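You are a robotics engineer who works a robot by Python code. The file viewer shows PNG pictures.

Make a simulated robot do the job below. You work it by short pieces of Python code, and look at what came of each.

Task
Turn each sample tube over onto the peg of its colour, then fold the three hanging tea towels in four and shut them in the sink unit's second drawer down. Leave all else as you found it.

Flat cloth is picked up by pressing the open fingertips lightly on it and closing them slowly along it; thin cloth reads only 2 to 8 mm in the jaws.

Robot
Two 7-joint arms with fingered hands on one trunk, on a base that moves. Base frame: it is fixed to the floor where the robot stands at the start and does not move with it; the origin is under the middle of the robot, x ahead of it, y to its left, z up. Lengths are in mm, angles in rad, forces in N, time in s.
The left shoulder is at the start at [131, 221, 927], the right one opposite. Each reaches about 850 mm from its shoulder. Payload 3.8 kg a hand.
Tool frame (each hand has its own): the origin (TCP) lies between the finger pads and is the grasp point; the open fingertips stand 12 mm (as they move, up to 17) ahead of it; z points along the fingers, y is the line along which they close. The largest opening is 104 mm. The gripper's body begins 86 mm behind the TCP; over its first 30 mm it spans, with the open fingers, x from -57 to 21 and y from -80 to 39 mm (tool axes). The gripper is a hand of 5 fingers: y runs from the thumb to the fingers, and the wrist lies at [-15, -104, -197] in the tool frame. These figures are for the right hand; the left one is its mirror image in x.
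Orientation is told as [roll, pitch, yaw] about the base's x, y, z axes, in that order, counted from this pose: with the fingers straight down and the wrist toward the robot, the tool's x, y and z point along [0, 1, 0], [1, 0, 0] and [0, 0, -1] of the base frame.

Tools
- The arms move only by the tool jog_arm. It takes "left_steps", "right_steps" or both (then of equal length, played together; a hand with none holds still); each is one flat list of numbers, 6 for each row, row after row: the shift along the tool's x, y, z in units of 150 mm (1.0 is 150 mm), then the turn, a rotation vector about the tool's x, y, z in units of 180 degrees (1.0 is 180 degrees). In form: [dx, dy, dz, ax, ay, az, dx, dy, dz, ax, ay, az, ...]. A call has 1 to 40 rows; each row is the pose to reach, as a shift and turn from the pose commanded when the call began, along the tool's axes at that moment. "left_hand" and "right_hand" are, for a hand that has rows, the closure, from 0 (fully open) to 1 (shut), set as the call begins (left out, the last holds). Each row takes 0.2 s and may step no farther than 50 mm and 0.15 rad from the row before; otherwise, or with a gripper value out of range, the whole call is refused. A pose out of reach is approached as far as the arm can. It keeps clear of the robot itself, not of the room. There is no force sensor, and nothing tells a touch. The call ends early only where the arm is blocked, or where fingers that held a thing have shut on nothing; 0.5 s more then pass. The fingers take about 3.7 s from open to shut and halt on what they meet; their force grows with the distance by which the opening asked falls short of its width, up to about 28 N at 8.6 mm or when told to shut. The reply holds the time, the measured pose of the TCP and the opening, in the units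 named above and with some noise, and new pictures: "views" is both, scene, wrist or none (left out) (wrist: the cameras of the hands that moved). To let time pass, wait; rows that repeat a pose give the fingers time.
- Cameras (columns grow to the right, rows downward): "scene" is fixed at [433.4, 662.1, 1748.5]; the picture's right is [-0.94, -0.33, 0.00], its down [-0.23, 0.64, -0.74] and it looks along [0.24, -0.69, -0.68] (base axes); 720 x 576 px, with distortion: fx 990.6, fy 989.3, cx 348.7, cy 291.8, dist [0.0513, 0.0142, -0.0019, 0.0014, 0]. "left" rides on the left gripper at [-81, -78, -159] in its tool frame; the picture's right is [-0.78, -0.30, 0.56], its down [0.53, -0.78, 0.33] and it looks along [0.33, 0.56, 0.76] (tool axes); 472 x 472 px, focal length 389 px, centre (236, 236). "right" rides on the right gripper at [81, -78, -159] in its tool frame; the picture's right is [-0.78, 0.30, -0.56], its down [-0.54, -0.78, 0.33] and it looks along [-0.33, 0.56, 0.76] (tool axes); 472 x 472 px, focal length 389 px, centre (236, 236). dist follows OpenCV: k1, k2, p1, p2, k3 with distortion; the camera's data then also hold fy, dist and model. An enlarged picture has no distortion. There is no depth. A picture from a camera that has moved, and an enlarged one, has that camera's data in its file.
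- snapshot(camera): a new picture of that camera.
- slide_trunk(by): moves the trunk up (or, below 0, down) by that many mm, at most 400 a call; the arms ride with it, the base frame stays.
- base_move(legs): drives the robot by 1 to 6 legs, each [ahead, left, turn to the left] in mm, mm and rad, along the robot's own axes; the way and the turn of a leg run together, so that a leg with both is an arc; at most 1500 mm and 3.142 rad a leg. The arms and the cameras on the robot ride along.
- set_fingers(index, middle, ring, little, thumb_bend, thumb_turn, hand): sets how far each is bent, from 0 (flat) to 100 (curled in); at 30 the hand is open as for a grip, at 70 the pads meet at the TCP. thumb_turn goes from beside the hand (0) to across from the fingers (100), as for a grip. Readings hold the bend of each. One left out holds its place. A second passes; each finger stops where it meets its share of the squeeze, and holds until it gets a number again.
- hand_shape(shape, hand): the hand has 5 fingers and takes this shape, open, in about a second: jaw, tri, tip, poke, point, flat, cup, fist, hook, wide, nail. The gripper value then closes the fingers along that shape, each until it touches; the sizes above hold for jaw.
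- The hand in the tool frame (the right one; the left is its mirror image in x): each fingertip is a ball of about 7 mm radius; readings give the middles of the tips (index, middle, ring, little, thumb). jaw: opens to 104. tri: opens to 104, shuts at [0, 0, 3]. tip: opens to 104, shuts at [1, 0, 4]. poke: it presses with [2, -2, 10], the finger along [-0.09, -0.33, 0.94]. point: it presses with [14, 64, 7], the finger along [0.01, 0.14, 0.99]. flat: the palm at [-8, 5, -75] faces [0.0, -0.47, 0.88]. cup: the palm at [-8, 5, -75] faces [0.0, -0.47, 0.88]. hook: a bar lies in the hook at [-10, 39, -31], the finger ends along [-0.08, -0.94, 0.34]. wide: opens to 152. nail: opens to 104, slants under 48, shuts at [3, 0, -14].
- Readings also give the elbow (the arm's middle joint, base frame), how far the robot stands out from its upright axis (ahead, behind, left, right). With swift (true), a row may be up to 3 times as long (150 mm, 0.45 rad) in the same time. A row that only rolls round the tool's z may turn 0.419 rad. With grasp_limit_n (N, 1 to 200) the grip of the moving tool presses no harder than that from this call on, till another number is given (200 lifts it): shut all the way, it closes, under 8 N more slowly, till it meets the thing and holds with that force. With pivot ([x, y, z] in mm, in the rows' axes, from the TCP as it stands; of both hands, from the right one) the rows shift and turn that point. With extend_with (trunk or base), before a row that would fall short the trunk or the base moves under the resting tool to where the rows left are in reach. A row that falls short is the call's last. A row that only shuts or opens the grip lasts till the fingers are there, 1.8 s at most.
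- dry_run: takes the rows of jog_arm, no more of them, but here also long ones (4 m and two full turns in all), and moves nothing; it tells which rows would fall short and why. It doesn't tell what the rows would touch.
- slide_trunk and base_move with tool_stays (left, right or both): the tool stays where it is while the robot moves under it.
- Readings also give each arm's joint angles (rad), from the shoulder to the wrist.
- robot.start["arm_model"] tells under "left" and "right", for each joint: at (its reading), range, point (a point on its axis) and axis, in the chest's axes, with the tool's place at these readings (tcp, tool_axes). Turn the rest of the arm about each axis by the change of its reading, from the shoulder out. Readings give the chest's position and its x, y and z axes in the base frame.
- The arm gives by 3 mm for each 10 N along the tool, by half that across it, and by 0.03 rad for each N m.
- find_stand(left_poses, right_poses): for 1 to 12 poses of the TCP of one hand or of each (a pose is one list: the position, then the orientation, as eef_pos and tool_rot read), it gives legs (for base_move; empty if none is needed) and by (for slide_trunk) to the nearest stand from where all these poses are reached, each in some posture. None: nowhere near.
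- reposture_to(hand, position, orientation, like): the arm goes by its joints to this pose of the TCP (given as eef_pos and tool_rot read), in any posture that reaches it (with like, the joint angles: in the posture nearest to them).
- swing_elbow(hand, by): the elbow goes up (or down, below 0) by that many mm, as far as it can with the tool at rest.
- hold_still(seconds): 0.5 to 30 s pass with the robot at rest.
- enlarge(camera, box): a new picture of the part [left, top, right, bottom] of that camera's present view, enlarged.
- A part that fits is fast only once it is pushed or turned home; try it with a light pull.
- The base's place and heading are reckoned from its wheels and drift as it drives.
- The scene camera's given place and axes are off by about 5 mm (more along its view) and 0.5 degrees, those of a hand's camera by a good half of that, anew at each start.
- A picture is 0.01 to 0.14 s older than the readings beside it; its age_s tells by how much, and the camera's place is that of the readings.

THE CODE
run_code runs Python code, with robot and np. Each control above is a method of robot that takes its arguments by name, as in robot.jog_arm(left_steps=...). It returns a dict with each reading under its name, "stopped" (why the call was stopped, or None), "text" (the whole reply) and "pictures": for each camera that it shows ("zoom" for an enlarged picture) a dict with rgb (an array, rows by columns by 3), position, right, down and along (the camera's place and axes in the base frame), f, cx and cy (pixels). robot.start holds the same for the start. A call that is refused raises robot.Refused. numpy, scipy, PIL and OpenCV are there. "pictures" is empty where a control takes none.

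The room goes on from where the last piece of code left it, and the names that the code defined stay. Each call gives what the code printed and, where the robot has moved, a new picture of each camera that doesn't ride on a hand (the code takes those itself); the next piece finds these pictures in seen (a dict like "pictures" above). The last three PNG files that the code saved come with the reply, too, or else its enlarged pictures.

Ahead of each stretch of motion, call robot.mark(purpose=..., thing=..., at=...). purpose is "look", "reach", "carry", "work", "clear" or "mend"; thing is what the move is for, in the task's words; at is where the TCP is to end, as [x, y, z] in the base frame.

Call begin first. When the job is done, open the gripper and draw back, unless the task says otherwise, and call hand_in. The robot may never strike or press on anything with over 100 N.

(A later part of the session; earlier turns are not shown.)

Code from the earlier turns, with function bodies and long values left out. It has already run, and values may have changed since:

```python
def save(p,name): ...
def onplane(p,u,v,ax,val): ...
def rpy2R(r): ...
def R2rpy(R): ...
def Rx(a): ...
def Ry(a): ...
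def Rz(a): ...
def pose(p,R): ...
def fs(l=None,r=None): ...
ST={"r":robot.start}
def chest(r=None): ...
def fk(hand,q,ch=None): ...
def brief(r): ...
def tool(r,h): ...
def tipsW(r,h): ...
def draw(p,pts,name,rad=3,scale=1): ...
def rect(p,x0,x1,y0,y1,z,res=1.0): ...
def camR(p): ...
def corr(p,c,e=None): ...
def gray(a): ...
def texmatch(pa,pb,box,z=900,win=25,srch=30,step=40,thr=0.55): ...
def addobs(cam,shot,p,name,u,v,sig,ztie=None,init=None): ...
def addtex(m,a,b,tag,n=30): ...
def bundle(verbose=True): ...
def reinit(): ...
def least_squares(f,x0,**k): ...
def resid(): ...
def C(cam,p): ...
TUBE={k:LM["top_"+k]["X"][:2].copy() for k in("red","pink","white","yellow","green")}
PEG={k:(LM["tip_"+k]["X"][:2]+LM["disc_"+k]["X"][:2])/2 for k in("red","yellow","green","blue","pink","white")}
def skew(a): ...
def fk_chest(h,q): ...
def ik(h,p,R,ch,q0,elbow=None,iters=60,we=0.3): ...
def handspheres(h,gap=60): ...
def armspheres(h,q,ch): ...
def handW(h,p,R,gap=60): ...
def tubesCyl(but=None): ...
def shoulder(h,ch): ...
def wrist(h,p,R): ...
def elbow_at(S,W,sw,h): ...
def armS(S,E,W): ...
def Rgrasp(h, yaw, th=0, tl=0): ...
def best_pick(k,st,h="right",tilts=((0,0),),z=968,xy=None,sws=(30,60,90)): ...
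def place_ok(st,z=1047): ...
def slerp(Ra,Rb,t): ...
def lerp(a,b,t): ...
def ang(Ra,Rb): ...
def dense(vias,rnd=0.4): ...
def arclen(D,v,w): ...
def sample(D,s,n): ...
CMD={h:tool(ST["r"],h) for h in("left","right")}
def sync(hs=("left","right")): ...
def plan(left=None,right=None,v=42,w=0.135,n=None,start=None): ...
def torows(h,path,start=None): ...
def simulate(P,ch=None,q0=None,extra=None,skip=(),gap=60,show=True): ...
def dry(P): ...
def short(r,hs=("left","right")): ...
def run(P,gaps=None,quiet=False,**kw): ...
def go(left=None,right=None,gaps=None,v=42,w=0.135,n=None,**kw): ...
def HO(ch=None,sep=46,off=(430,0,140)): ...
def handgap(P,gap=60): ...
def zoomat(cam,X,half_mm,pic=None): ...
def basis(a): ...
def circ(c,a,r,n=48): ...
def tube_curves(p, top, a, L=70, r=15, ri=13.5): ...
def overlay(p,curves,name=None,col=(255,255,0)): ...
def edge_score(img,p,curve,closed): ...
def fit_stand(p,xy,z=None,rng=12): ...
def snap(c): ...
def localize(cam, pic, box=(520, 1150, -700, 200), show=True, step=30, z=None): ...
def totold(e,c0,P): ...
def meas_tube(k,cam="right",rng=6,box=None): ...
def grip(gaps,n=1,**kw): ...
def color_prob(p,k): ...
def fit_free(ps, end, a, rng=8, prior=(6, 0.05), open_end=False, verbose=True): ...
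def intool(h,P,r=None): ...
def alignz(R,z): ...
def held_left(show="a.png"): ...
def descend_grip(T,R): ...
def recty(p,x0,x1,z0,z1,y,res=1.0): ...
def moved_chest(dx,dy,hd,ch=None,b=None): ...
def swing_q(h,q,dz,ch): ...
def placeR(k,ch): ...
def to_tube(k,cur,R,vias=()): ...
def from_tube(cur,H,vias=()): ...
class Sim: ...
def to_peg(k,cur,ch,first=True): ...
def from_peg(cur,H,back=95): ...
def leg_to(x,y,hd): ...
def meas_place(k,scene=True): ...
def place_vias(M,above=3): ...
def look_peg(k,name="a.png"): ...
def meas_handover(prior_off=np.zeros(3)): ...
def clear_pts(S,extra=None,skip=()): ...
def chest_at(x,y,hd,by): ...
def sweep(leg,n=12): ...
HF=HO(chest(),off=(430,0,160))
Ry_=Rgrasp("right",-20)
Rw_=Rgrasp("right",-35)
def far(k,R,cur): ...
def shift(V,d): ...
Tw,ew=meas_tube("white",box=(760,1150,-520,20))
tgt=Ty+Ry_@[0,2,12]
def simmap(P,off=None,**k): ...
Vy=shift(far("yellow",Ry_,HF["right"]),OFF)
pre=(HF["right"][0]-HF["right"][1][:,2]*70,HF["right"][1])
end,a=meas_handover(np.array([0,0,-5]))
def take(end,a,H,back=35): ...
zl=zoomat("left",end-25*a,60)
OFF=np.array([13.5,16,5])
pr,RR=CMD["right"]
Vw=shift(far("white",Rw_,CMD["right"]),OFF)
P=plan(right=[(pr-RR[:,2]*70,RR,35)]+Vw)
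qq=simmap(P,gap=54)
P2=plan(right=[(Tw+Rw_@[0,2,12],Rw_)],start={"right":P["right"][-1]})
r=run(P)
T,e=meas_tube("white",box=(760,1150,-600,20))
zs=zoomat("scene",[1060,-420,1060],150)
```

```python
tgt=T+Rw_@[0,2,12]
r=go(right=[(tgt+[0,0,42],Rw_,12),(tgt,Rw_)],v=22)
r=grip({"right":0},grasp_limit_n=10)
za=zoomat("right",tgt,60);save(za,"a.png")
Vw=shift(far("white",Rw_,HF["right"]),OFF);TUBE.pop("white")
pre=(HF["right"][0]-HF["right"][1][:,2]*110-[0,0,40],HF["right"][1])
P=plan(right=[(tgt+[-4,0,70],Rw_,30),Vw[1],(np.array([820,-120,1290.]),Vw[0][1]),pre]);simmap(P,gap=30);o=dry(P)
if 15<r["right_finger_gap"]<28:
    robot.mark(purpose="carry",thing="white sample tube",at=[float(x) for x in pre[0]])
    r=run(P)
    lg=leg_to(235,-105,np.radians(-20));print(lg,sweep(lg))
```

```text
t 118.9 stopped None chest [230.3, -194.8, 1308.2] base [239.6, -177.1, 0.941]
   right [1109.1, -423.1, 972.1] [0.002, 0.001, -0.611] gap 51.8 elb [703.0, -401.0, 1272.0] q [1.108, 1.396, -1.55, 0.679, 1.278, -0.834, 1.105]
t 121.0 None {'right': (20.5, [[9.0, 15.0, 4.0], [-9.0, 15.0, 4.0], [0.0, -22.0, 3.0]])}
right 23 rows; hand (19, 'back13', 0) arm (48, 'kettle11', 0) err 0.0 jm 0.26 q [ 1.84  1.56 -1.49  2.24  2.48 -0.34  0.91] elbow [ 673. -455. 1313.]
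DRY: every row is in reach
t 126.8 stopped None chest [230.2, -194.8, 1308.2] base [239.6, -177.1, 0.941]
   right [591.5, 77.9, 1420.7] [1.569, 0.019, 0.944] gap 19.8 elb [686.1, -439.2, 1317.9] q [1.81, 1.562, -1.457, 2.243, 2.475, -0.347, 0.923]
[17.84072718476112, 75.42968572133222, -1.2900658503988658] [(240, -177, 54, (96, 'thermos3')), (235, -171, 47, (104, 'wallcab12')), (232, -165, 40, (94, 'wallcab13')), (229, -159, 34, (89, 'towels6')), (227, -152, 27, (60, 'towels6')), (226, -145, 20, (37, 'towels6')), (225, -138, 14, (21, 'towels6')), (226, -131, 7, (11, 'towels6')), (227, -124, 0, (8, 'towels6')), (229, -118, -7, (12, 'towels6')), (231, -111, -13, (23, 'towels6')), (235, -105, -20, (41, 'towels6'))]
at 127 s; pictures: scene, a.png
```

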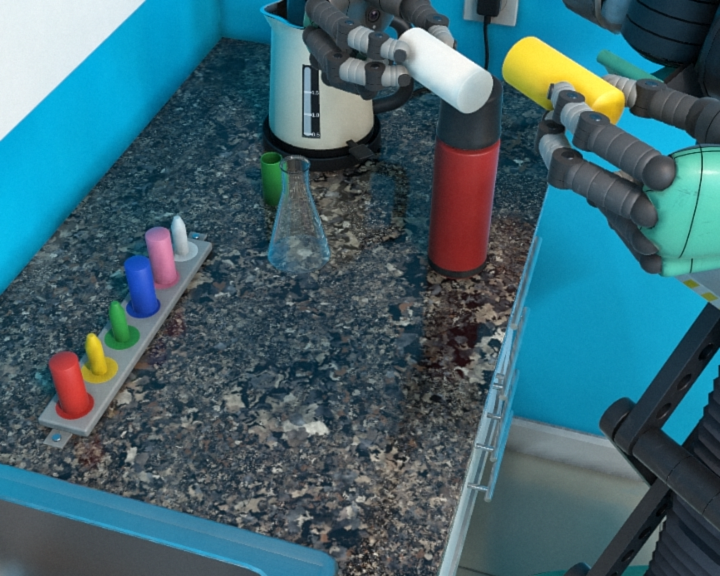

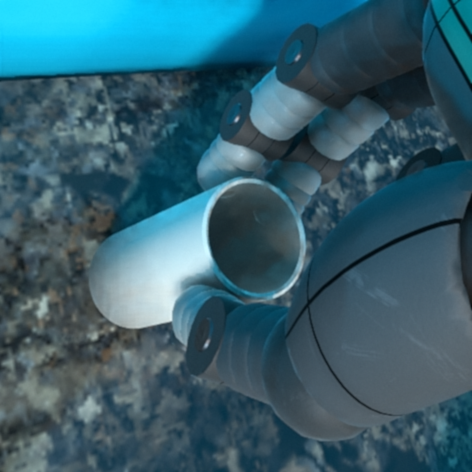

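```python
def legs_via(*stands):
    keep=ST["r"];out=[]
    for s_ in stands:
        out.append(leg_to(*s_));t=dict(keep);t["robot x, y, heading"]=list(s_);ST["r"]=t
    ST["r"]=keep;return out
lgs=legs_via((232,-80,np.radians(20)),(235,-95,np.radians(-20)));print(lgs,sweep(lgs[0],6))
robot.mark(purpose="carry",thing="yellow sample tube",at=[963,17,982])
r=robot.base_move(legs=lgs);short(r);sync()
if not r["stopped"]:
    r=robot.swing_elbow(hand="right",by=-175);short(r);sync()
    r=robot.slide_trunk(by=-125);short(r);sync()
    HA=HO(chest(),off=(430,0,160))
    P=plan(left=to_peg("yellow",CMD["left"],chest()),right=[HA["right"]]);simulate(P,extra=tubesCyl(),gap=30);o=dry(P)
    print([round(float(np.linalg.norm((l[0]+58*l[1][:,2])-(r_[0]+58*r_[1][:,2])))) for l,r_ in zip(P["left"],P["right"])])
```

```text
[[53.07742802803419, 83.37183370124083, -0.5919341496011341], [3.061800808028624, -15.30900404014311, -0.6981317007977318]] [(240, -177, 54, (96, 'thermos3')), (233, -158, 47, (106, 'wallcab12')), (230, -139, 40, (93, 'wallcab12')), (228, -119, 34, (83, 'wallcab13')), (229, -100, 27, (86, 'wallcab14')), (232, -80, 20, (97, 'wallcab14'))]
t 130.9 stopped None chest [218.2, -82.3, 1308.2] base [242.5, -90.1, -0.368]
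   left [631.4, -218.2, 1456.9] [-1.565, 0.019, -0.366] gap 18.6 elb [575.9, 264.0, 1247.0] q [1.105, 0.969, -0.557, 2.258, -1.843, 0.702, -1.199]
   right [574.2, -361.3, 1420.5] [1.569, 0.021, -0.367] gap 20.8 elb [98.0, -587.1, 1318.0] q [1.81, 1.564, -1.456, 2.244, 2.475, -0.347, 0.925]
t 134.6 stopped None chest [217.5, -83.0, 1308.2] base [242.5, -90.1, -0.368]
   left [630.9, -218.5, 1457.1] [-1.566, 0.019, -0.365] gap 18.6 elb [575.9, 264.0, 1247.0] q [1.105, 0.969, -0.557, 2.257, -1.843, 0.702, -1.199]
   right [574.2, -357.9, 1420.7] [1.557, 0.01, -0.358] gap 20.8 elb [101.0, -587.0, 1319.0] q [1.81, 1.553, -1.45, 2.243, 2.464, -0.353, 0.923]
t 136.7 stopped None chest [241.8, -92.3, 1181.7] base [242.5, -90.1, -0.368]
   left [630.0, -218.6, 1334.1] [-1.566, 0.021, -0.365] gap 18.6 elb [600.1, 249.1, 1104.0] q [1.129, 0.929, -0.431, 2.334, -1.871, 0.805, -1.148]
   right [572.9, -357.9, 1296.7] [1.556, 0.014, -0.359] gap 20.8 elb [99.9, -588.0, 1196.9] q [1.29, 1.651, -0.805, 2.323, 2.536, -0.346, 0.92]
left 16 rows; hand (55, 'wallcab0', 11) arm (55, 'wallcab13', 11) err 0.0 jm 0.1 q [-0.62  2.46  0.43  1.41 -1.33  0.76 -2.29] elbow [ 585.  198. 1336.]
right 16 rows; hand (62, 'thermos22', 15) arm (42, 'towels6', 9) err 0.0 jm 0.19 q [ 1.42  1.14 -0.9   2.26  1.36 -0.5   2.03] elbow [ 240. -603. 1158.]
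DRY: every row is in reach
[63, 88, 112, 135, 165, 198, 234, 271, 307, 341, 372, 397, 419, 443, 466, 480]
at 137 s; pictures: scene
```

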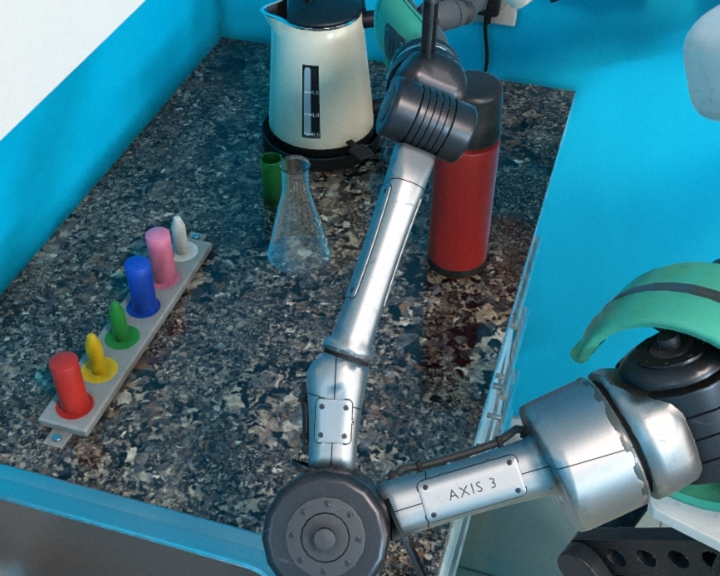

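```python
P=plan(left=to_peg("yellow",CMD["left"],chest(),False),right=[HA["right"]]);qq=simulate(P,extra=tubesCyl(),gap=30);o=dry(P)
print([round(float(np.linalg.norm((l[0]+58*l[1][:,2])-(r_[0]+58*r_[1][:,2])))) for l,r_ in zip(P["left"],P["right"])])
if qq["left"][0]>0.8:
    r=run(P);M=meas_place("yellow")
```

```text
left 15 rows; hand (55, 'wallcab0', 10) arm (55, 'wallcab13', 10) err 0.0 jm 0.19 q [ 1.28  0.83 -0.73  1.41 -2.36  1.52 -2.52] elbow [ 620.  217. 1116.]
right 15 rows; hand (62, 'thermos22', 14) arm (42, 'towels6', 8) err 0.0 jm 0.19 q [ 1.42  1.14 -0.9   2.26  1.36 -0.5   2.03] elbow [ 240. -603. 1158.]
DRY: every row is in reach
[54, 72, 104, 141, 180, 220, 261, 302, 340, 374, 400, 421, 444, 467, 480]
t 141.2 stopped None chest [242.6, -92.6, 1181.6] base [242.5, -90.1, -0.368]
   left [965.1, 16.3, 1055.0] [0.0, 0.002, -0.032] gap 18.9 elb [621.0, 217.0, 1118.9] q [1.297, 0.841, -0.756, 1.405, -2.344, 1.51, -2.513]
   right [648.2, -274.0, 1293.0] [1.571, 0.113, -0.369] gap 20.8 elb [243.0, -601.9, 1150.1] q [1.356, 1.127, -0.836, 2.262, 1.361, -0.527, 2.016]
left n 29 pose error [-3.49  4.8   0.53 -0.02  0.64  2.95] med res 0.18
mouth: left only [958.81  22.82 997.95] [-0.02 -0.01 -1.  ] both [ 957.56   21.11 1001.26] [-0.   -0.02 -1.  ] peg tip [963.18  17.46 976.51] tool [-0.33 -3.58 54.23] [-0.02  0.    1.  ]
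at 141 s; pictures: scene, a.png
```

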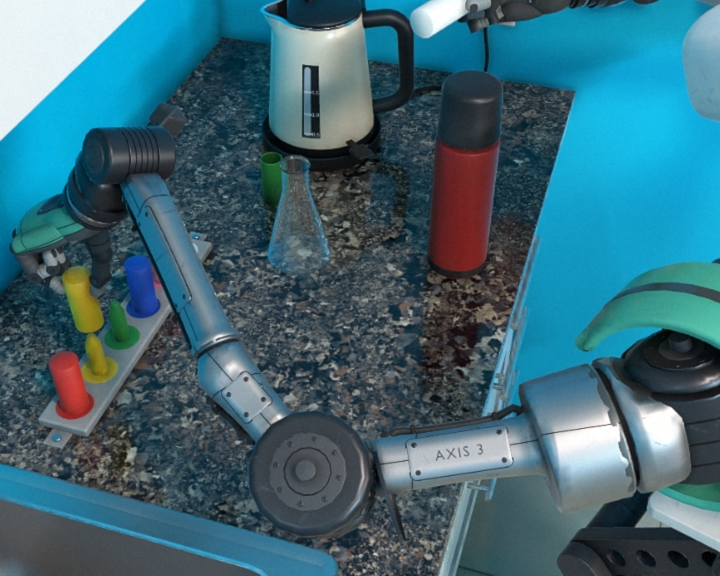

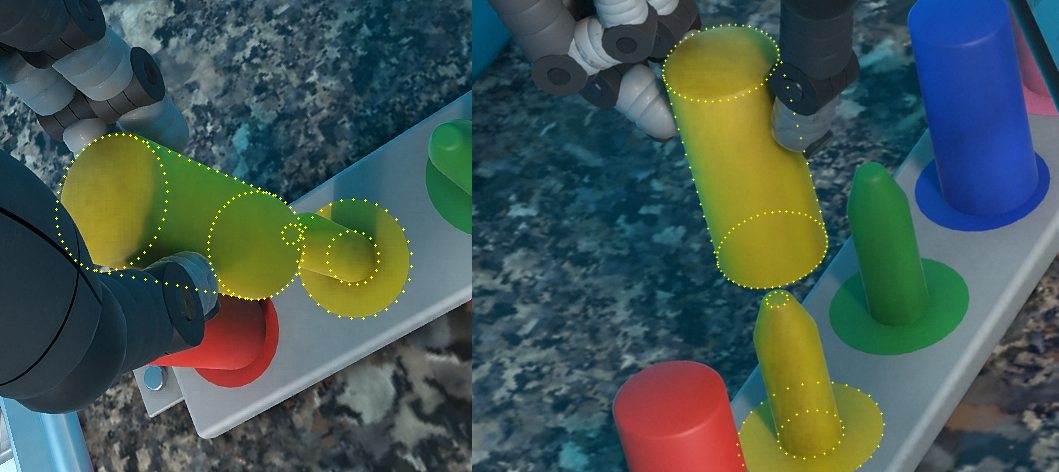

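```python
r=go(left=place_vias(M),v=13);look_peg("yellow")
```

```text
t 143.2 stopped None chest [242.4, -92.5, 1181.6] base [242.5, -90.1, -0.368]
   left [972.2, 10.6, 977.1] [0.019, 0.0, -0.031] gap 18.9 elb [614.0, 218.9, 1094.1] q [1.182, 0.838, -0.817, 1.391, -2.396, 1.361, -2.461]
at 143 s; pictures: scene, a.png
```

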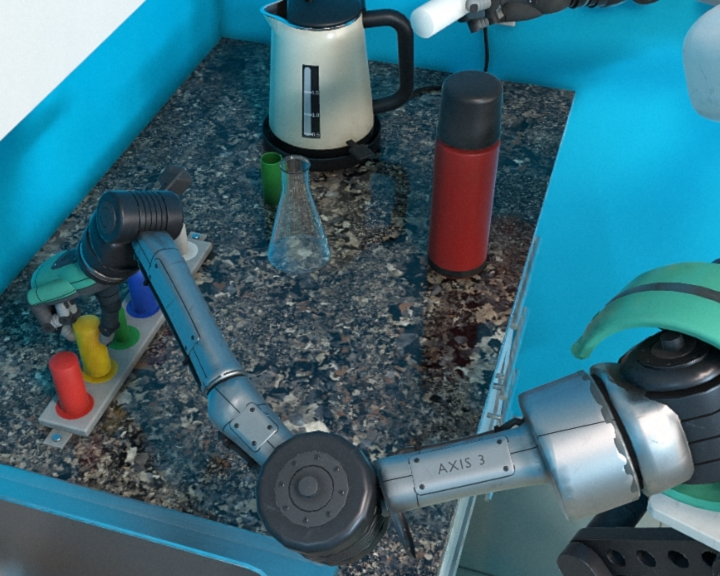

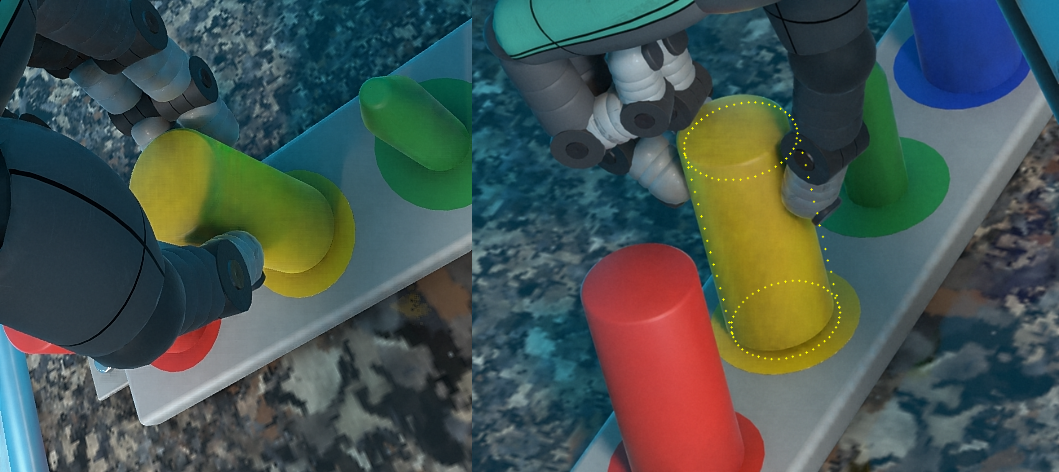

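```python
robot.mark(purpose="clear",thing="yellow sample tube",at=[972,11,1052])
r=grip({"left":56})
robot.mark(purpose="reach",thing="white sample tube",at=[float(x) for x in HA["left"][0]])
r=go(left=from_peg(CMD["left"],HA,back=70))
r=robot.swing_elbow(hand="right",by=-170);short(r);sync(["right"])
end,a=meas_handover(np.array([-2,0,-5]))
```

```text
t 145.0 None {'left': (55.4, [[-8.0, 35.0, 4.0], [9.0, 35.0, 4.0], [-0.0, -36.0, 3.0]])}
t 149.2 stopped None chest [242.5, -92.6, 1181.1] base [242.5, -90.1, -0.368]
   left [691.1, -166.3, 1291.8] [-1.569, 0.106, -0.368] gap 55.4 elb [558.0, 297.0, 1090.0] q [0.836, 1.091, -0.232, 2.232, -1.499, 0.712, -1.517]
t 151.2 stopped None chest [242.3, -92.7, 1181.3] base [242.5, -90.1, -0.368]
   left [691.7, -166.0, 1292.6] [-1.567, 0.105, -0.368] gap 55.4 elb [559.0, 296.9, 1091.1] q [0.836, 1.089, -0.232, 2.229, -1.496, 0.714, -1.52]
   right [648.3, -274.8, 1292.5] [1.571, 0.11, -0.368] gap 20.5 elb [361.9, -463.9, 984.9] q [0.822, 0.297, -0.106, 2.262, 1.066, -1.3, 1.662]
end by right [ 667.8  -218.06 1293.25] [ 0.35  0.94 -0.02] (tool [ 0.49 -2.29 59.96] ) by left [ 666.6  -217.09 1288.34] [ 0.34  0.94 -0.01] diff [-1.2   0.97 -4.91]
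at 151 s; pictures: scene, a.png
```

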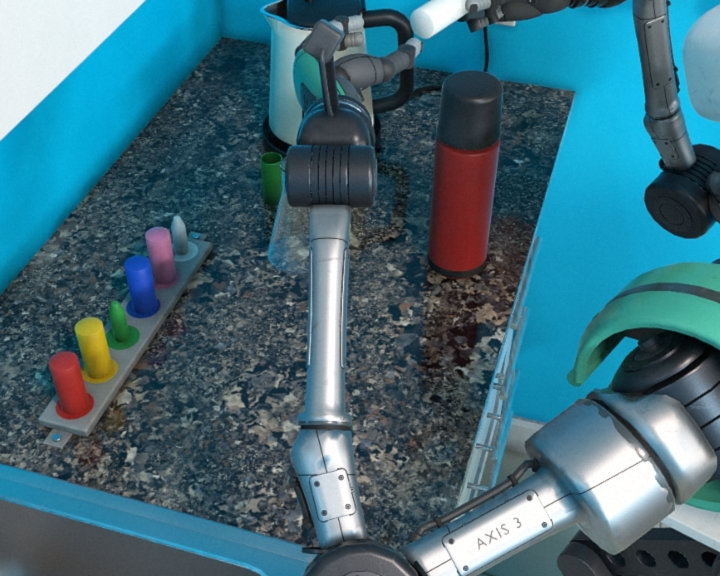

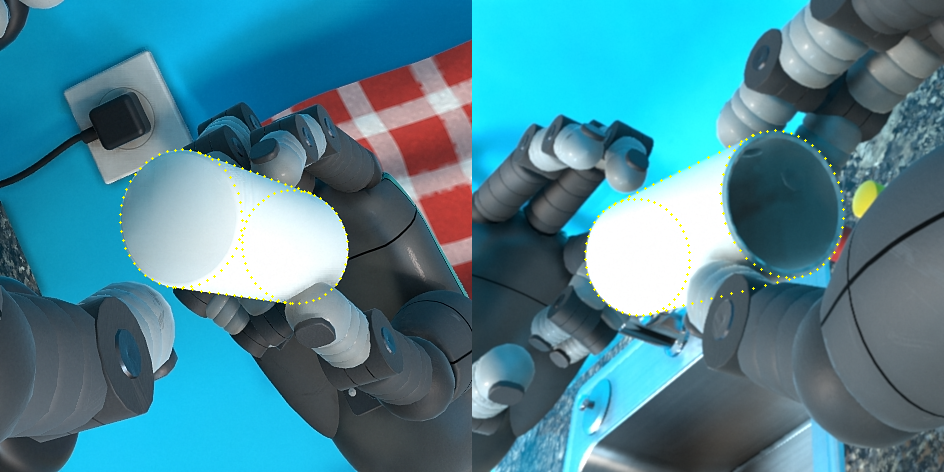

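```python
r=take(end,a,HA)
zl=zoomat("left",end-25*a,60);save(zl,"a.png")
for (gy,gh) in((-275,-6),(-290,-8)):
    lg=leg_to(240,gy,np.radians(gh));print(lg,sweep(lg,5))
    chG=moved_chest(240,gy,np.radians(gh));HG=HO(chG,off=(430,0,160));s=Sim(chG);Rg=Rgrasp("right",-8)
    s.go("white/green",left=to_peg("white",s.cur["left"],chG),right=to_tube("green",s.cur["right"],Rg,[(790,-420,1260,.7),(890,-365,1170,1)]))
    s.go("down",left=[([*PEG["white"],982],s.cur["left"][1])],right=[([*TUBE["green"],968],Rg)],but="green")
    s.go("back",left=from_peg(s.cur["left"],HG,70),right=from_tube(s.cur["right"],HG,[(890,-365,1190,0),(790,-420,1270,.4)]),but="green");s.go("in",left=[HG["left"]])
    s.go("green",left=to_peg("green",s.cur["left"],chG))
```

```text
t 154.9 None {'left': (17.9, [[-9.0, 12.0, 4.0], [8.0, 11.0, 4.0], [0.0, -26.0, 3.0]])}
[40.98493609322088, -180.86652619858643, 0.2632802448803402] [(242, -90, -21, (61, 'thermos22')), (237, -136, -17, (62, 'thermos22')), (235, -182, -14, (67, 'thermos24')), (236, -229, -10, (72, 'thermos24')), (240, -275, -6, (69, 'counter6'))]
white/green: left 18 rows; hand (69, 'wallcab0', 11) arm (69, 'wallcab13', 11) err 0.0 jm 0.23 q [ 1.57  0.33 -1.05  0.93 -2.26  1.32 -2.65] elbow [ 593.  -21. 1161.]
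right 18 rows; hand (22, 'kettle6', 17) arm (-10, 'towels6', 7) err 0.0 jm 0.25 q [ 1.52  0.14 -1.05  1.07  0.7  -1.47  0.8 ] elbow [ 545. -547. 1146.]
down: left 4 rows; hand (59, 'counter15', 3) arm (101, 'flask13', 3) err 0.0 jm 0.36 q [ 1.45  0.36 -1.08  0.97 -2.31  1.21 -2.6 ] elbow [ 588.  -13. 1126.]
right 4 rows; hand (22, 'kettle6', 0) arm (52, 'thermos11', 3) err 0.0 jm 0.55 q [ 1.39  0.17 -1.11  1.11  0.64 -1.36  0.85] elbow [ 537. -554. 1107.]
back: left 18 rows; hand (70, 'wallcab0', 6) arm (70, 'wallcab13', 6) err 0.0 jm 0.28 q [ 0.86  1.12 -0.26  2.23 -1.47  0.68 -1.52] elbow [ 441.  185. 1098.]
right 18 rows; hand (22, 'kettle6', 0) arm (-2, 'towels6', 11) err 0.0 jm 0.26 q [ 0.83  0.36 -0.14  2.26  1.09 -1.25  1.69] elbow [ 449. -621.  991.]
in: left 3 rows; hand (82, 'thermos24', 2) arm (136, 'counter6', 2) err 0.0 jm 0.26 q [ 1.08  0.94 -0.52  2.26 -1.84  0.73 -1.21] elbow [ 491.  148. 1095.]
green: left 16 rows; hand (58, 'wallcab0', 12) arm (58, 'wallcab13', 12) err 0.0 jm 0.26 q [ 1.48  0.63 -0.92  1.08 -2.32  1.39 -2.61] elbow [ 566.   65. 1144.]
[47.878318076213034, -194.54583611923553, 0.22837365984045363] [(242, -90, -21, (61, 'thermos22')), (238, -140, -18, (63, 'thermos23')), (236, -190, -15, (68, 'thermos24')), (236, -240, -11, (72, 'thermos24')), (240, -290, -8, (60, 'towels9'))]
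white/green: left 18 rows; hand (68, 'wallcab0', 11) arm (68, 'wallcab13', 11) err 0.0 jm 0.23 q [ 1.53  0.42 -1.    1.02 -2.29  1.36 -2.62] elbow [ 597.  -21. 1153.]
right 18 rows; hand (22, 'kettle6', 17) arm (-23, 'towels6', 6) err 0.0 jm 0.25 q [ 1.56  0.05 -1.08  0.98  0.71 -1.44  0.8 ] elbow [ 540. -545. 1155.]
down: left 4 rows; hand (59, 'counter15', 3) arm (100, 'flask13', 3) err 0.0 jm 0.39 q [ 1.41  0.45 -1.03  1.06 -2.33  1.24 -2.58] elbow [ 590.  -13. 1118.]
right 4 rows; hand (22, 'kettle6', 0) arm (51, 'thermos11', 2) err 0.0 jm 0.45 q [ 1.42  0.07 -1.14  1.02  0.65 -1.33  0.85] elbow [ 533. -551. 1114.]
back: left 18 rows; hand (69, 'wallcab0', 6) arm (69, 'wallcab13', 6) err 0.0 jm 0.28 q [ 0.86  1.12 -0.26  2.23 -1.47  0.68 -1.52] elbow [ 457.  163. 1098.]
right 18 rows; hand (22, 'kettle6', 0) arm (-14, 'towels6', 11) err 0.0 jm 0.26 q [ 0.84  0.37 -0.14  2.26  1.09 -1.24  1.69] elbow [ 437. -645.  992.]
in: left 3 rows; hand (79, 'thermos24', 2) arm (133, 'counter6', 2) err 0.0 jm 0.26 q [ 1.08  0.94 -0.52  2.26 -1.84  0.73 -1.21] elbow [ 506.  124. 1095.]
green: left 16 rows; hand (58, 'wallcab0', 12) arm (58, 'wallcab13', 12) err 0.0 jm 0.26 q [ 1.43  0.7  -0.85  1.13 -2.35  1.42 -2.61] elbow [ 567.   58. 1137.]
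at 155 s; pictures: scene, a.png
```

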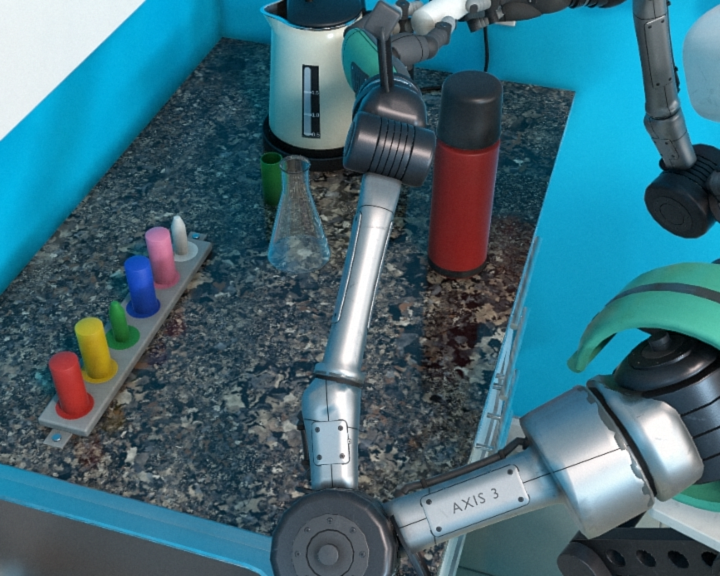

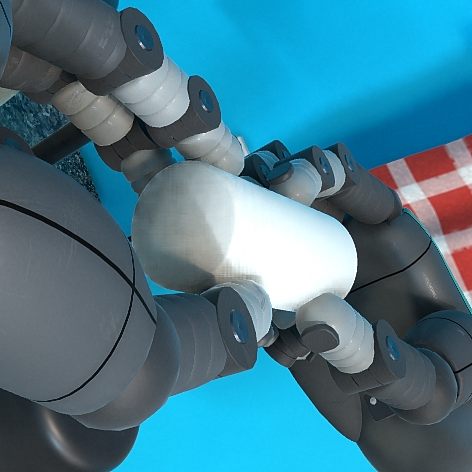

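```python
def armspheres(h,q,ch):
    p,R,pts,_=fk(h,q,ch);s=[]
    for t in np.linspace(0,1,7): s.append([*(pts[1]*(1-t)+pts[3]*t),52 if t<1 else 70])
    for t in np.linspace(0,1,8)[1:]: s.append([*(pts[3]*(1-t)+pts[5]*t),38])
    return np.array(s)
def green_vias(cur):
    p,R0=cur;return [(p-R0[:,2]*50+R0[:,1]*10,R0,25),(np.array([860,-350,1290.]),slerp(R0,Rg,.25)),(np.array([897,-360,1160.]),slerp(R0,Rg,.9)),(np.array([*TUBE["green"],1085.]),Rg),(np.array([*TUBE["green"],1045.]),Rg)]
for (gy,gh) in((-255,-6),(-240,-8),(-235,-5)):
    chG=moved_chest(240,gy,np.radians(gh));HG=HO(chG,off=(430,0,160));s=Sim(chG);Rg=Rgrasp("right",-8);print(gy,gh)
    P=s.go("white/green",left=to_peg("white",s.cur["left"],chG),right=green_vias(s.cur["right"]));print(handgap(P))
    s.go("down",left=[([*PEG["white"],982],s.cur["left"][1])],right=[([*TUBE["green"],968],Rg)],but="green")
    s.go("back",right=green_vias(HG["right"])[3:0:-1]+[HG["right"]],but="green")
```

```text
-255 -6
white/green: left 17 rows; hand (68, 'wallcab0', 11) arm (72, 'wallcab13', 11) err 0.0 jm 0.23 q [ 1.59  0.29 -1.07  0.89 -2.25  1.3  -2.66] elbow [ 595.  -14. 1165.]
right 17 rows; hand (22, 'kettle6', 15) arm (43, 'towels6', 5) err 0.0 jm 0.27 q [ 1.48  0.18 -1.    1.11  0.67 -1.48  0.76] elbow [ 542. -539. 1135.]
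(-49, 14)
down: left 3 rows; hand (59, 'counter15', 2) arm (106, 'flask13', 2) err 0.0 jm 0.36 q [ 1.47  0.31 -1.1   0.93 -2.29  1.19 -2.61] elbow [ 590.   -6. 1130.]
right 3 rows; hand (22, 'kettle6', 0) arm (53, 'thermos10', 1) err 0.0 jm 0.55 q [ 1.36  0.2  -1.05  1.14  0.61 -1.37  0.81] elbow [ 532. -545. 1098.]
back: right 18 rows; hand (22, 'kettle6', 0) arm (44, 'towels6', 12) err 0.0 jm 0.26 q [ 0.83  0.34 -0.13  2.26  1.08 -1.26  1.68] elbow [ 451. -596.  989.]
-240 -8
white/green: left 17 rows; hand (66, 'wallcab0', 11) arm (70, 'wallcab13', 11) err 0.0 jm 0.23 q [ 1.58  0.32 -1.06  0.92 -2.26  1.31 -2.65] elbow [ 602.   -3. 1163.]
right 17 rows; hand (22, 'kettle6', 15) arm (51, 'thermos10', 16) err 0.0 jm 0.27 q [ 1.49  0.16 -1.    1.08  0.68 -1.46  0.73] elbow [ 533. -527. 1137.]
(-48, 14)
down: left 3 rows; hand (59, 'counter15', 2) arm (108, 'flask13', 2) err 0.0 jm 0.37 q [ 1.46  0.34 -1.1   0.97 -2.3   1.2  -2.6 ] elbow [ 597.    6. 1127.]
right 3 rows; hand (22, 'kettle6', 0) arm (47, 'thermos10', 1) err 0.0 jm 0.57 q [ 1.36  0.18 -1.05  1.1   0.62 -1.35  0.77] elbow [ 524. -533. 1100.]
back: right 18 rows; hand (22, 'kettle6', 0) arm (47, 'thermos10', 0) err 0.0 jm 0.26 q [ 0.83  0.34 -0.13  2.26  1.08 -1.26  1.68] elbow [ 439. -588.  989.]
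-235 -5
white/green: left 17 rows; hand (67, 'wallcab0', 11) arm (71, 'wallcab13', 11) err 0.0 jm 0.23 q [ 1.62  0.2  -1.1   0.8  -2.22  1.27 -2.69] elbow [ 593.  -13. 1173.]
right 17 rows; hand (22, 'kettle6', 15) arm (49, 'counter6', 0) err 0.0 jm 0.27 q [ 1.46  0.25 -0.97  1.17  0.67 -1.49  0.74] elbow [ 541. -534. 1129.]
(-47, 14)
down: left 3 rows; hand (59, 'counter15', 2) arm (108, 'flask13', 2) err 0.0 jm 0.33 q [ 1.5   0.23 -1.14  0.85 -2.27  1.16 -2.64] elbow [ 589.   -4. 1136.]
right 3 rows; hand (22, 'kettle6', 0) arm (51, 'thermos10', 0) err 0.0 jm 0.54 q [ 1.33  0.28 -1.02  1.19  0.61 -1.38  0.79] elbow [ 531. -540. 1093.]
back: right 18 rows; hand (22, 'kettle6', 0) arm (50, 'counter6', 17) err 0.0 jm 0.26 q [ 0.83  0.34 -0.13  2.26  1.08 -1.26  1.68] elbow [ 457. -572.  989.]
at 155 s; pictures: none, as the robot has not moved
```

```python
pr,RR=CMD["right"];back=pr-RR[:,2]*45+RR[:,1]*10
Pl=plan(left=to_peg("white",CMD["left"],chest()));N=len(Pl["left"])
Pr=plan(right=[(back,RR)])["right"];P={"left":Pl["left"],"right":Pr+[Pr[-1]]*(N-len(Pr))}
qq=simulate(P,extra=tubesCyl());o=dry(P)
if qq["left"][0]>0.8 and "every row" in o["text"]:
    robot.mark(purpose="clear",thing="white sample tube",at=[float(x) for x in back])
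    r=grip({"right":52})
    robot.mark(purpose="carry",thing="white sample tube",at=[969,-206,982])
    r=run(P);M=meas_place("white")
```

```text
left 17 rows; hand (52, 'wallcab0', 11) arm (56, 'wallcab13', 11) err 0.0 jm 0.23 q [ 1.58  0.34 -1.07  0.92 -2.25  1.31 -2.65] elbow [ 650.   67. 1164.]
right 17 rows; hand (60, 'thermos22', 0) arm (134, 'counter6', 0) err 0.0 jm 0.27 q [ 0.79  0.35  0.02  2.21  1.2  -1.32  1.56] elbow [ 347. -477.  983.]
DRY: every row is in reach
t 156.7 None {'right': (52.5, [[8.0, 33.0, 4.0], [-9.0, 35.0, 4.0], [0.0, -34.0, 4.0]])}
t 160.7 stopped None chest [242.5, -92.5, 1181.2] base [242.5, -90.1, -0.368]
   left [970.1, -206.3, 1054.7] [0.002, 0.002, -0.363] gap 17.3 elb [649.9, 66.2, 1164.9] q [1.59, 0.342, -1.08, 0.911, -2.236, 1.302, -2.651]
   right [641.3, -319.6, 1292.1] [1.572, 0.11, -0.368] gap 52.5 elb [348.0, -477.0, 983.9] q [0.798, 0.349, 0.016, 2.217, 1.203, -1.321, 1.569]
left n 30 pose error [-2.27  4.8   2.13  5.81  0.64  6.46] med res 0.08
mouth: left only [ 963.37 -197.8   998.24] [ 0.01  0.01 -1.  ] both [ 962.47 -198.45  999.31] [ 0.01  0.01 -1.  ] peg tip [ 968.98 -205.61  976.51] tool [-0.78 -4.89 57.76] [0.   0.01 1.  ]
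at 161 s; pictures: scene, a.png
```

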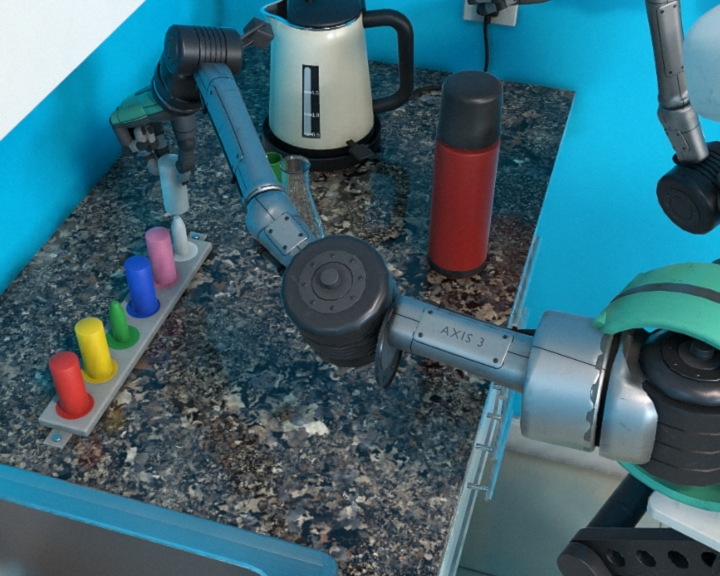

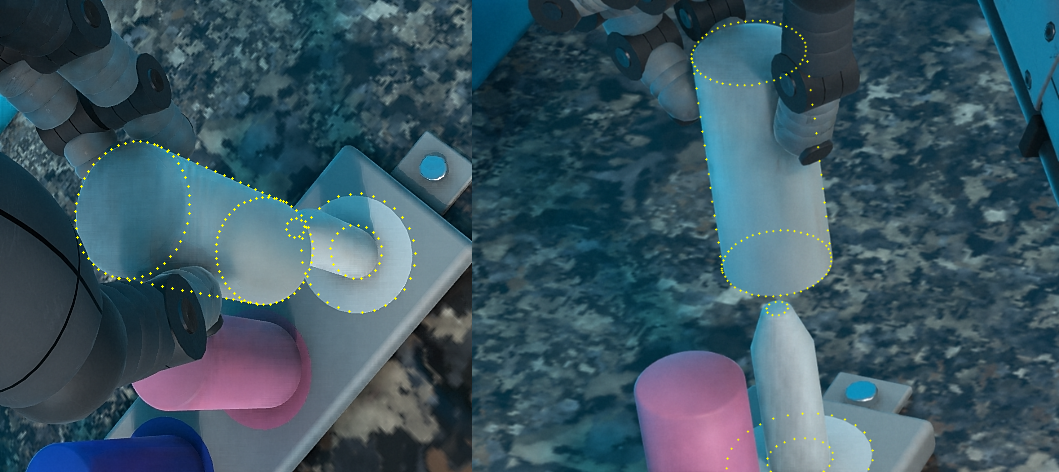

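```python
r=go(left=place_vias(M),v=13);look_peg("white")
```

```text
t 163.4 stopped None chest [242.6, -92.6, 1181.2] base [242.5, -90.1, -0.368]
   left [979.0, -214.1, 979.1] [-0.007, 0.007, -0.361] gap 17.0 elb [647.1, 57.8, 1136.0] q [1.492, 0.312, -1.124, 0.841, -2.255, 1.159, -2.639]
at 163 s; pictures: scene, a.png
```

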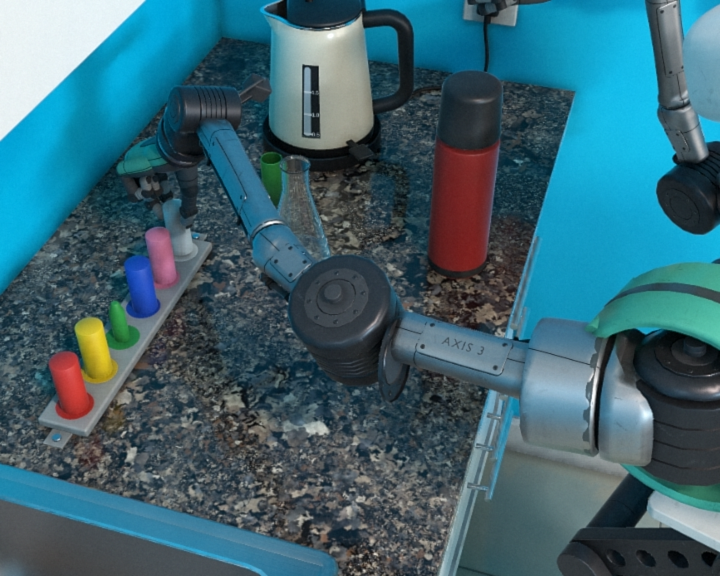

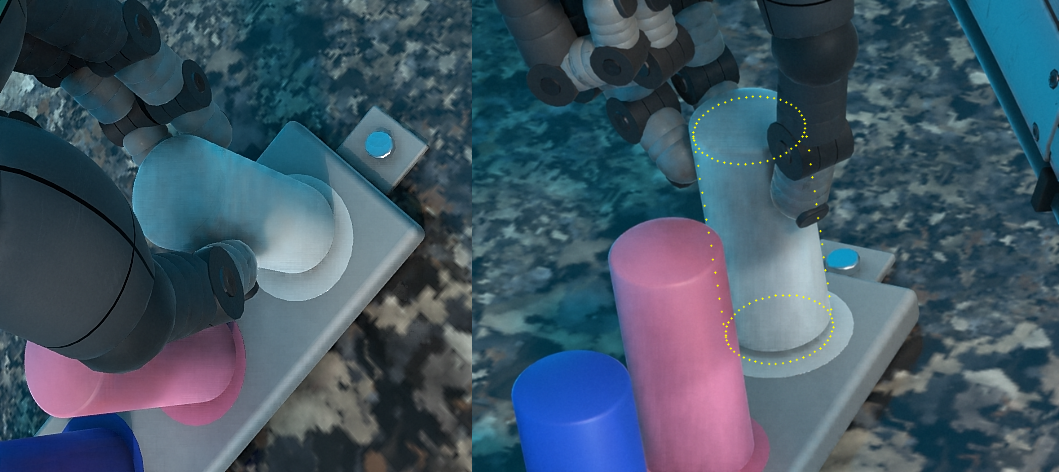

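```python
robot.mark(purpose="clear",thing="white sample tube",at=[979,-214,1054])
r=grip({"left":58})
r=go(left=from_peg(CMD["left"],HA,back=80))
robot.mark(purpose="reach",thing="green sample tube",at=[904,-362,968])
lg=leg_to(240,-248,np.radians(-7));print(sweep(lg,5))
r=robot.base_move(legs=[lg]);short(r);sync()
HG=HO(chest(),off=(430,0,160));OFF=np.array([4,-4,5.])
P=plan(right=shift(green_vias(CMD["right"])[1:],OFF));simmap(P,extra=tubesCyl());o=dry(P)
print(handgap({"left":[CMD["left"]]*len(P["right"]),"right":P["right"]}))
R10=snap("right");eR=localize("right",R10)
```

```text
t 165.2 None {'left': (58.9, [[-9.0, 36.0, 4.0], [8.0, 36.0, 5.0], [0.0, -36.0, 3.0]])}
t 168.9 stopped None chest [242.7, -92.6, 1180.9] base [242.5, -90.1, -0.368]
   left [694.3, -156.8, 1293.1] [-1.567, 0.107, -0.365] gap 58.6 elb [551.0, 308.2, 1100.0] q [0.82, 1.148, -0.22, 2.224, -1.422, 0.681, -1.56]
[(242, -90, -21, (63, 'thermos23')), (238, -129, -18, (66, 'thermos24')), (236, -169, -14, (72, 'thermos24')), (237, -209, -11, (81, 'thermos24')), (240, -248, -7, (63, 'counter6'))]
t 170.5 stopped None chest [241.6, -247.3, 1181.0] base [237.9, -250.5, -0.123]
   left [695.2, -198.1, 1293.1] [-1.569, 0.107, -0.117] gap 58.6 elb [441.9, 214.2, 1100.0] q [0.822, 1.147, -0.22, 2.224, -1.424, 0.682, -1.56]
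   right [683.6, -369.0, 1292.8] [1.569, 0.11, -0.119] gap 52.5 elb [438.9, -598.0, 984.1] q [0.799, 0.349, 0.014, 2.217, 1.203, -1.323, 1.569]
right 16 rows; hand (22, 'kettle6', 14) arm (51, 'thermos10', 15) err 0.0 jm 0.37 q [ 1.49  0.17 -0.99  1.08  0.68 -1.47  0.73] elbow [ 535. -528. 1134.]
DRY: every row is in reach
(91, 13)
right n 14 pose error [-2.49 11.04 -5.44  2.97  8.61  1.43] med res 0.14
at 170 s; pictures: scene, right.png
```

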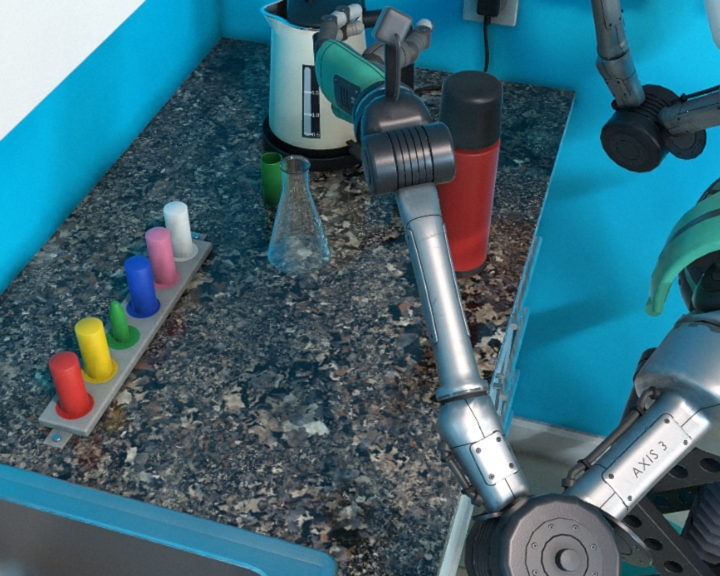

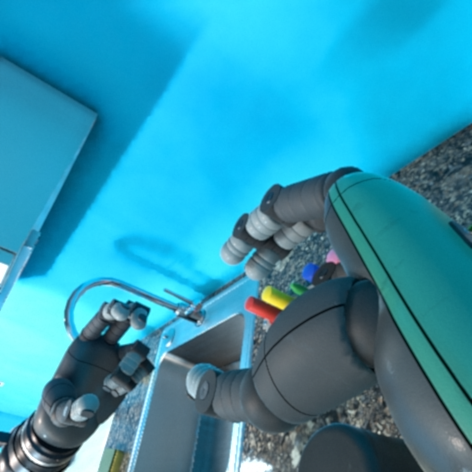

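```python
r=run(P)
T,e=meas_tube("green",box=(640,1150,-600,0));R11=snap("right")
```

```text
t 174.8 stopped None chest [241.8, -250.6, 1181.7] base [237.9, -250.6, -0.123]
   right [908.1, -368.2, 1050.2] [0.004, 0.0, -0.141] gap 52.5 elb [538.9, -533.9, 1138.1] q [1.485, 0.166, -0.976, 1.082, 0.668, -1.473, 0.721]
right n 45 pose error [-2.88  3.35 -6.19 10.67 -1.19 -4.79] med res 0.15
green in map [ 904.6  -361.46] was [ 903.59 -361.68] told [ 907.63 -366.9   986.94]
at 175 s; pictures: scene, m.png, right.png
```

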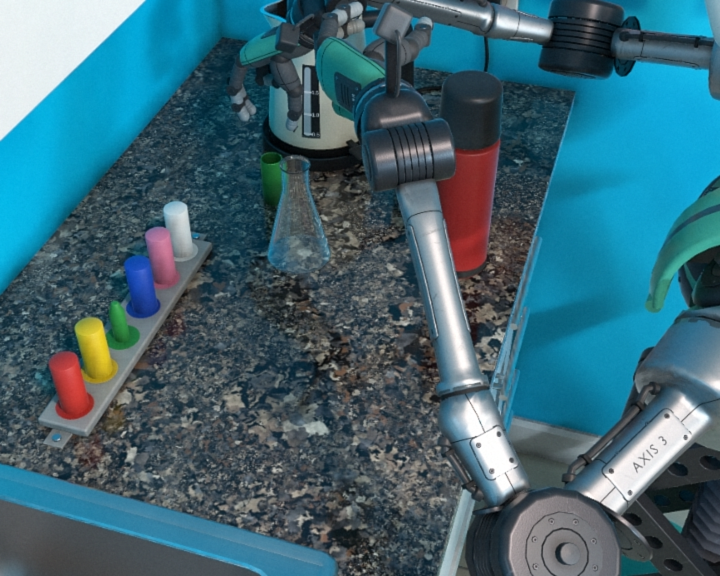

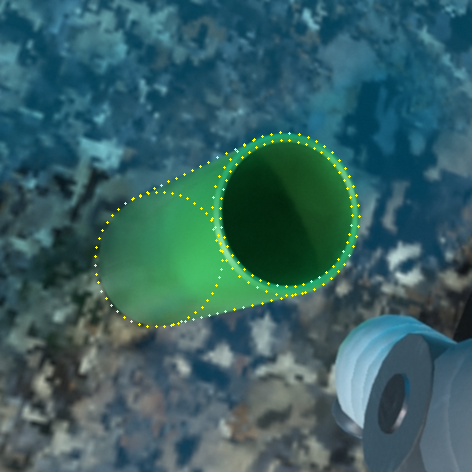

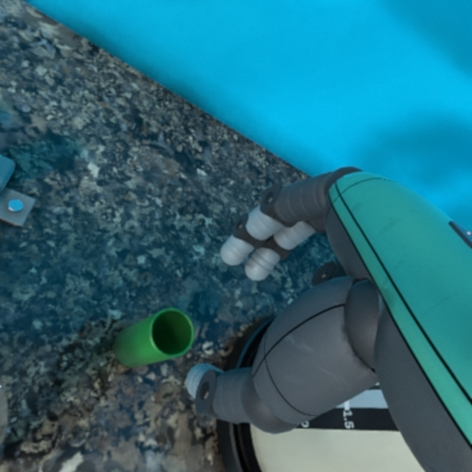

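```python
tgt=T+Rg@[0,2,12]
r=go(right=[(tgt+[0,0,42],Rg,12),(tgt,Rg)],v=22)
r=grip({"right":0},grasp_limit_n=10)
za=zoomat("right",tgt,60);save(za,"b.png")
Vg=shift(green_vias(HG["right"]),OFF);TUBE.pop("green")
P=plan(right=Vg[3:0:-1]+[HG["right"]]);simmap(P,gap=30);o=dry(P)
print(handgap({"left":[CMD["left"]]*len(P["right"]),"right":P["right"]}))
if 15<r["right_finger_gap"]<28:
    robot.mark(purpose="carry",thing="green sample tube",at=[float(x) for x in HG["right"][0]])
    r=run(P)
    end,a=meas_handover(np.array([-2,0,-5]))
```

```text
t 176.2 stopped None chest [241.8, -250.6, 1181.7] base [237.9, -250.6, -0.123]
   right [910.4, -370.3, 974.7] [0.004, 0.0, -0.141] gap 52.5 elb [529.9, -538.0, 1100.0] q [1.356, 0.187, -1.007, 1.1, 0.602, -1.361, 0.756]
t 178.4 None {'right': (23.4, [[9.0, 19.0, 4.0], [-8.0, 16.0, 4.0], [-0.0, -19.0, 2.0]])}
right 18 rows; hand (21, 'kettle6', 0) arm (48, 'thermos10', 0) err 0.0 jm 0.26 q [ 0.83  0.28 -0.12  2.26  1.05 -1.31  1.66] elbow [ 447. -573.  980.]
DRY: every row is in reach
(91, 3)
t 182.4 stopped None chest [241.8, -250.5, 1180.7] base [237.9, -250.6, -0.123]
   right [680.8, -325.9, 1293.7] [1.571, 0.107, -0.124] gap 23.0 elb [450.0, -583.1, 986.0] q [0.833, 0.304, -0.119, 2.258, 1.063, -1.29, 1.669]
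end by right [ 688.78 -267.79 1295.54] [ 0.11  0.99 -0.04] (tool [ 1.89  0.53 58.65] ) by left [ 687.47 -268.97 1290.71] [ 0.11  0.99 -0.04] diff [-1.31 -1.18 -4.83]
at 182 s; pictures: scene, b.png, a.png
```

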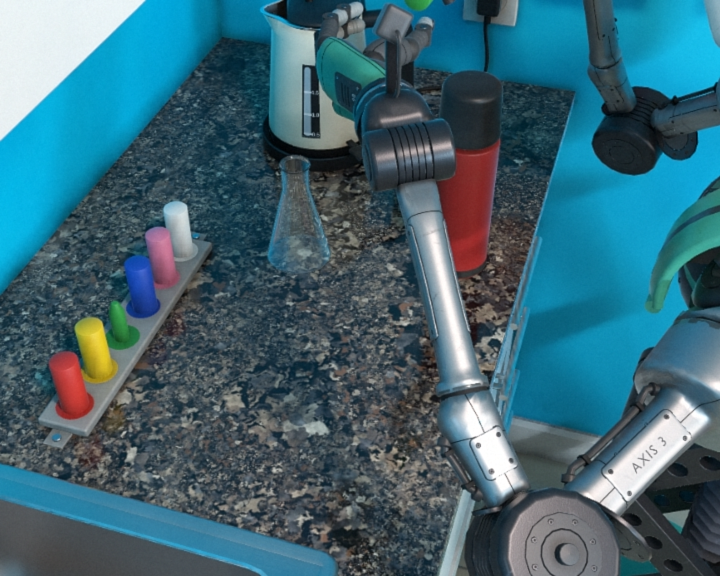

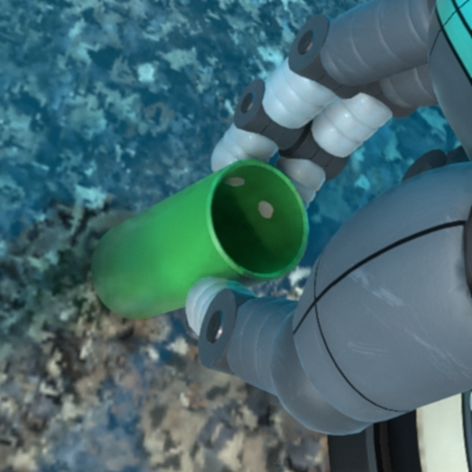

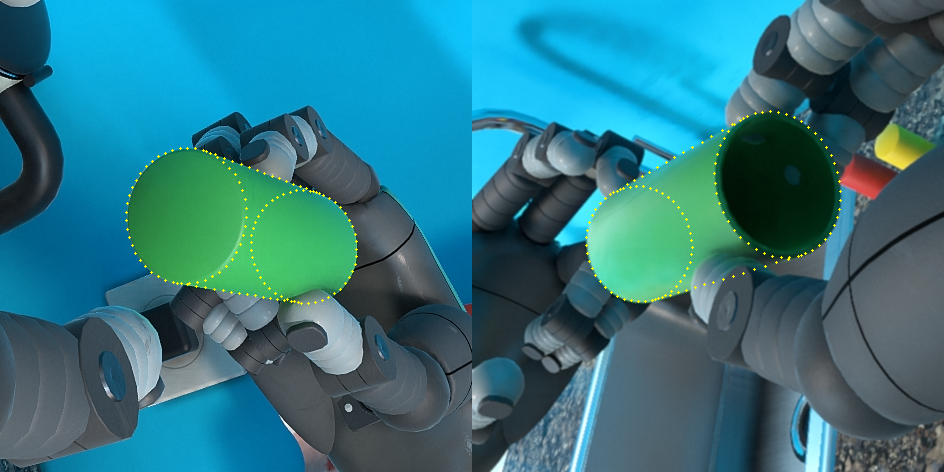

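```python
r=take(end,a,HG)
pr,RR=CMD["right"];back=pr-RR[:,2]*35-RR[:,1]*0
Pl=plan(left=to_peg("green",CMD["left"],chest()));N=len(Pl["left"])
Pr=plan(right=[(back,RR)])["right"];P={"left":Pl["left"],"right":Pr+[Pr[-1]]*(N-len(Pr))}
qq=simulate(P);o=dry(P)
if 15<r["left_finger_gap"]<28 and qq["left"][0]>0.8 and "every row" in o["text"]:
    robot.mark(purpose="clear",thing="green sample tube",at=[float(x) for x in back])
    r=grip({"right":52})
    robot.mark(purpose="carry",thing="green sample tube",at=[965,-38,982])
    r=run(P);M=meas_place("green")
```

```text
t 187.2 None {'left': (18.2, [[-9.0, 12.0, 4.0], [9.0, 12.0, 4.0], [0.0, -26.0, 3.0]])}
left 17 rows; hand (58, 'wallcab0', 12) arm (62, 'wallcab13', 12) err 0.0 jm 0.25 q [ 1.47  0.63 -0.92  1.12 -2.32  1.4  -2.6 ] elbow [ 573.   85. 1142.]
right 17 rows; hand (83, 'thermos24', 0) arm (61, 'counter6', 0) err 0.0 jm 0.26 q [ 0.81  0.35 -0.02  2.25  1.17 -1.32  1.62] elbow [ 440. -596.  984.]
DRY: every row is in reach
t 188.9 None {'right': (52.2, [[9.0, 33.0, 4.0], [-9.0, 33.0, 3.0], [0.0, -33.0, 3.0]])}
t 192.7 stopped None chest [242.2, -250.6, 1180.7] base [237.9, -250.6, -0.123]
   left [965.6, -40.2, 1056.2] [0.007, 0.003, 0.101] gap 18.9 elb [574.0, 84.0, 1145.0] q [1.485, 0.623, -0.942, 1.115, -2.311, 1.401, -2.594]
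   right [677.1, -360.5, 1293.0] [1.569, 0.106, -0.119] gap 52.2 elb [439.0, -597.2, 984.0] q [0.803, 0.349, -0.014, 2.25, 1.175, -1.316, 1.607]
left n 34 pose error [-3.5   8.36  1.86  1.68  1.85  5.33] med res 0.15
mouth: left only [ 958.34  -30.13 1000.22] [ 0.02 -0.02 -1.  ] both [ 956.95  -31.77 1004.86] [ 0.03 -0.02 -1.  ] peg tip [964.51 -38.36 976.51] tool [-0.56 -4.17 53.23] [-0.03  0.03  1.  ]
at 193 s; pictures: scene, a.png
```

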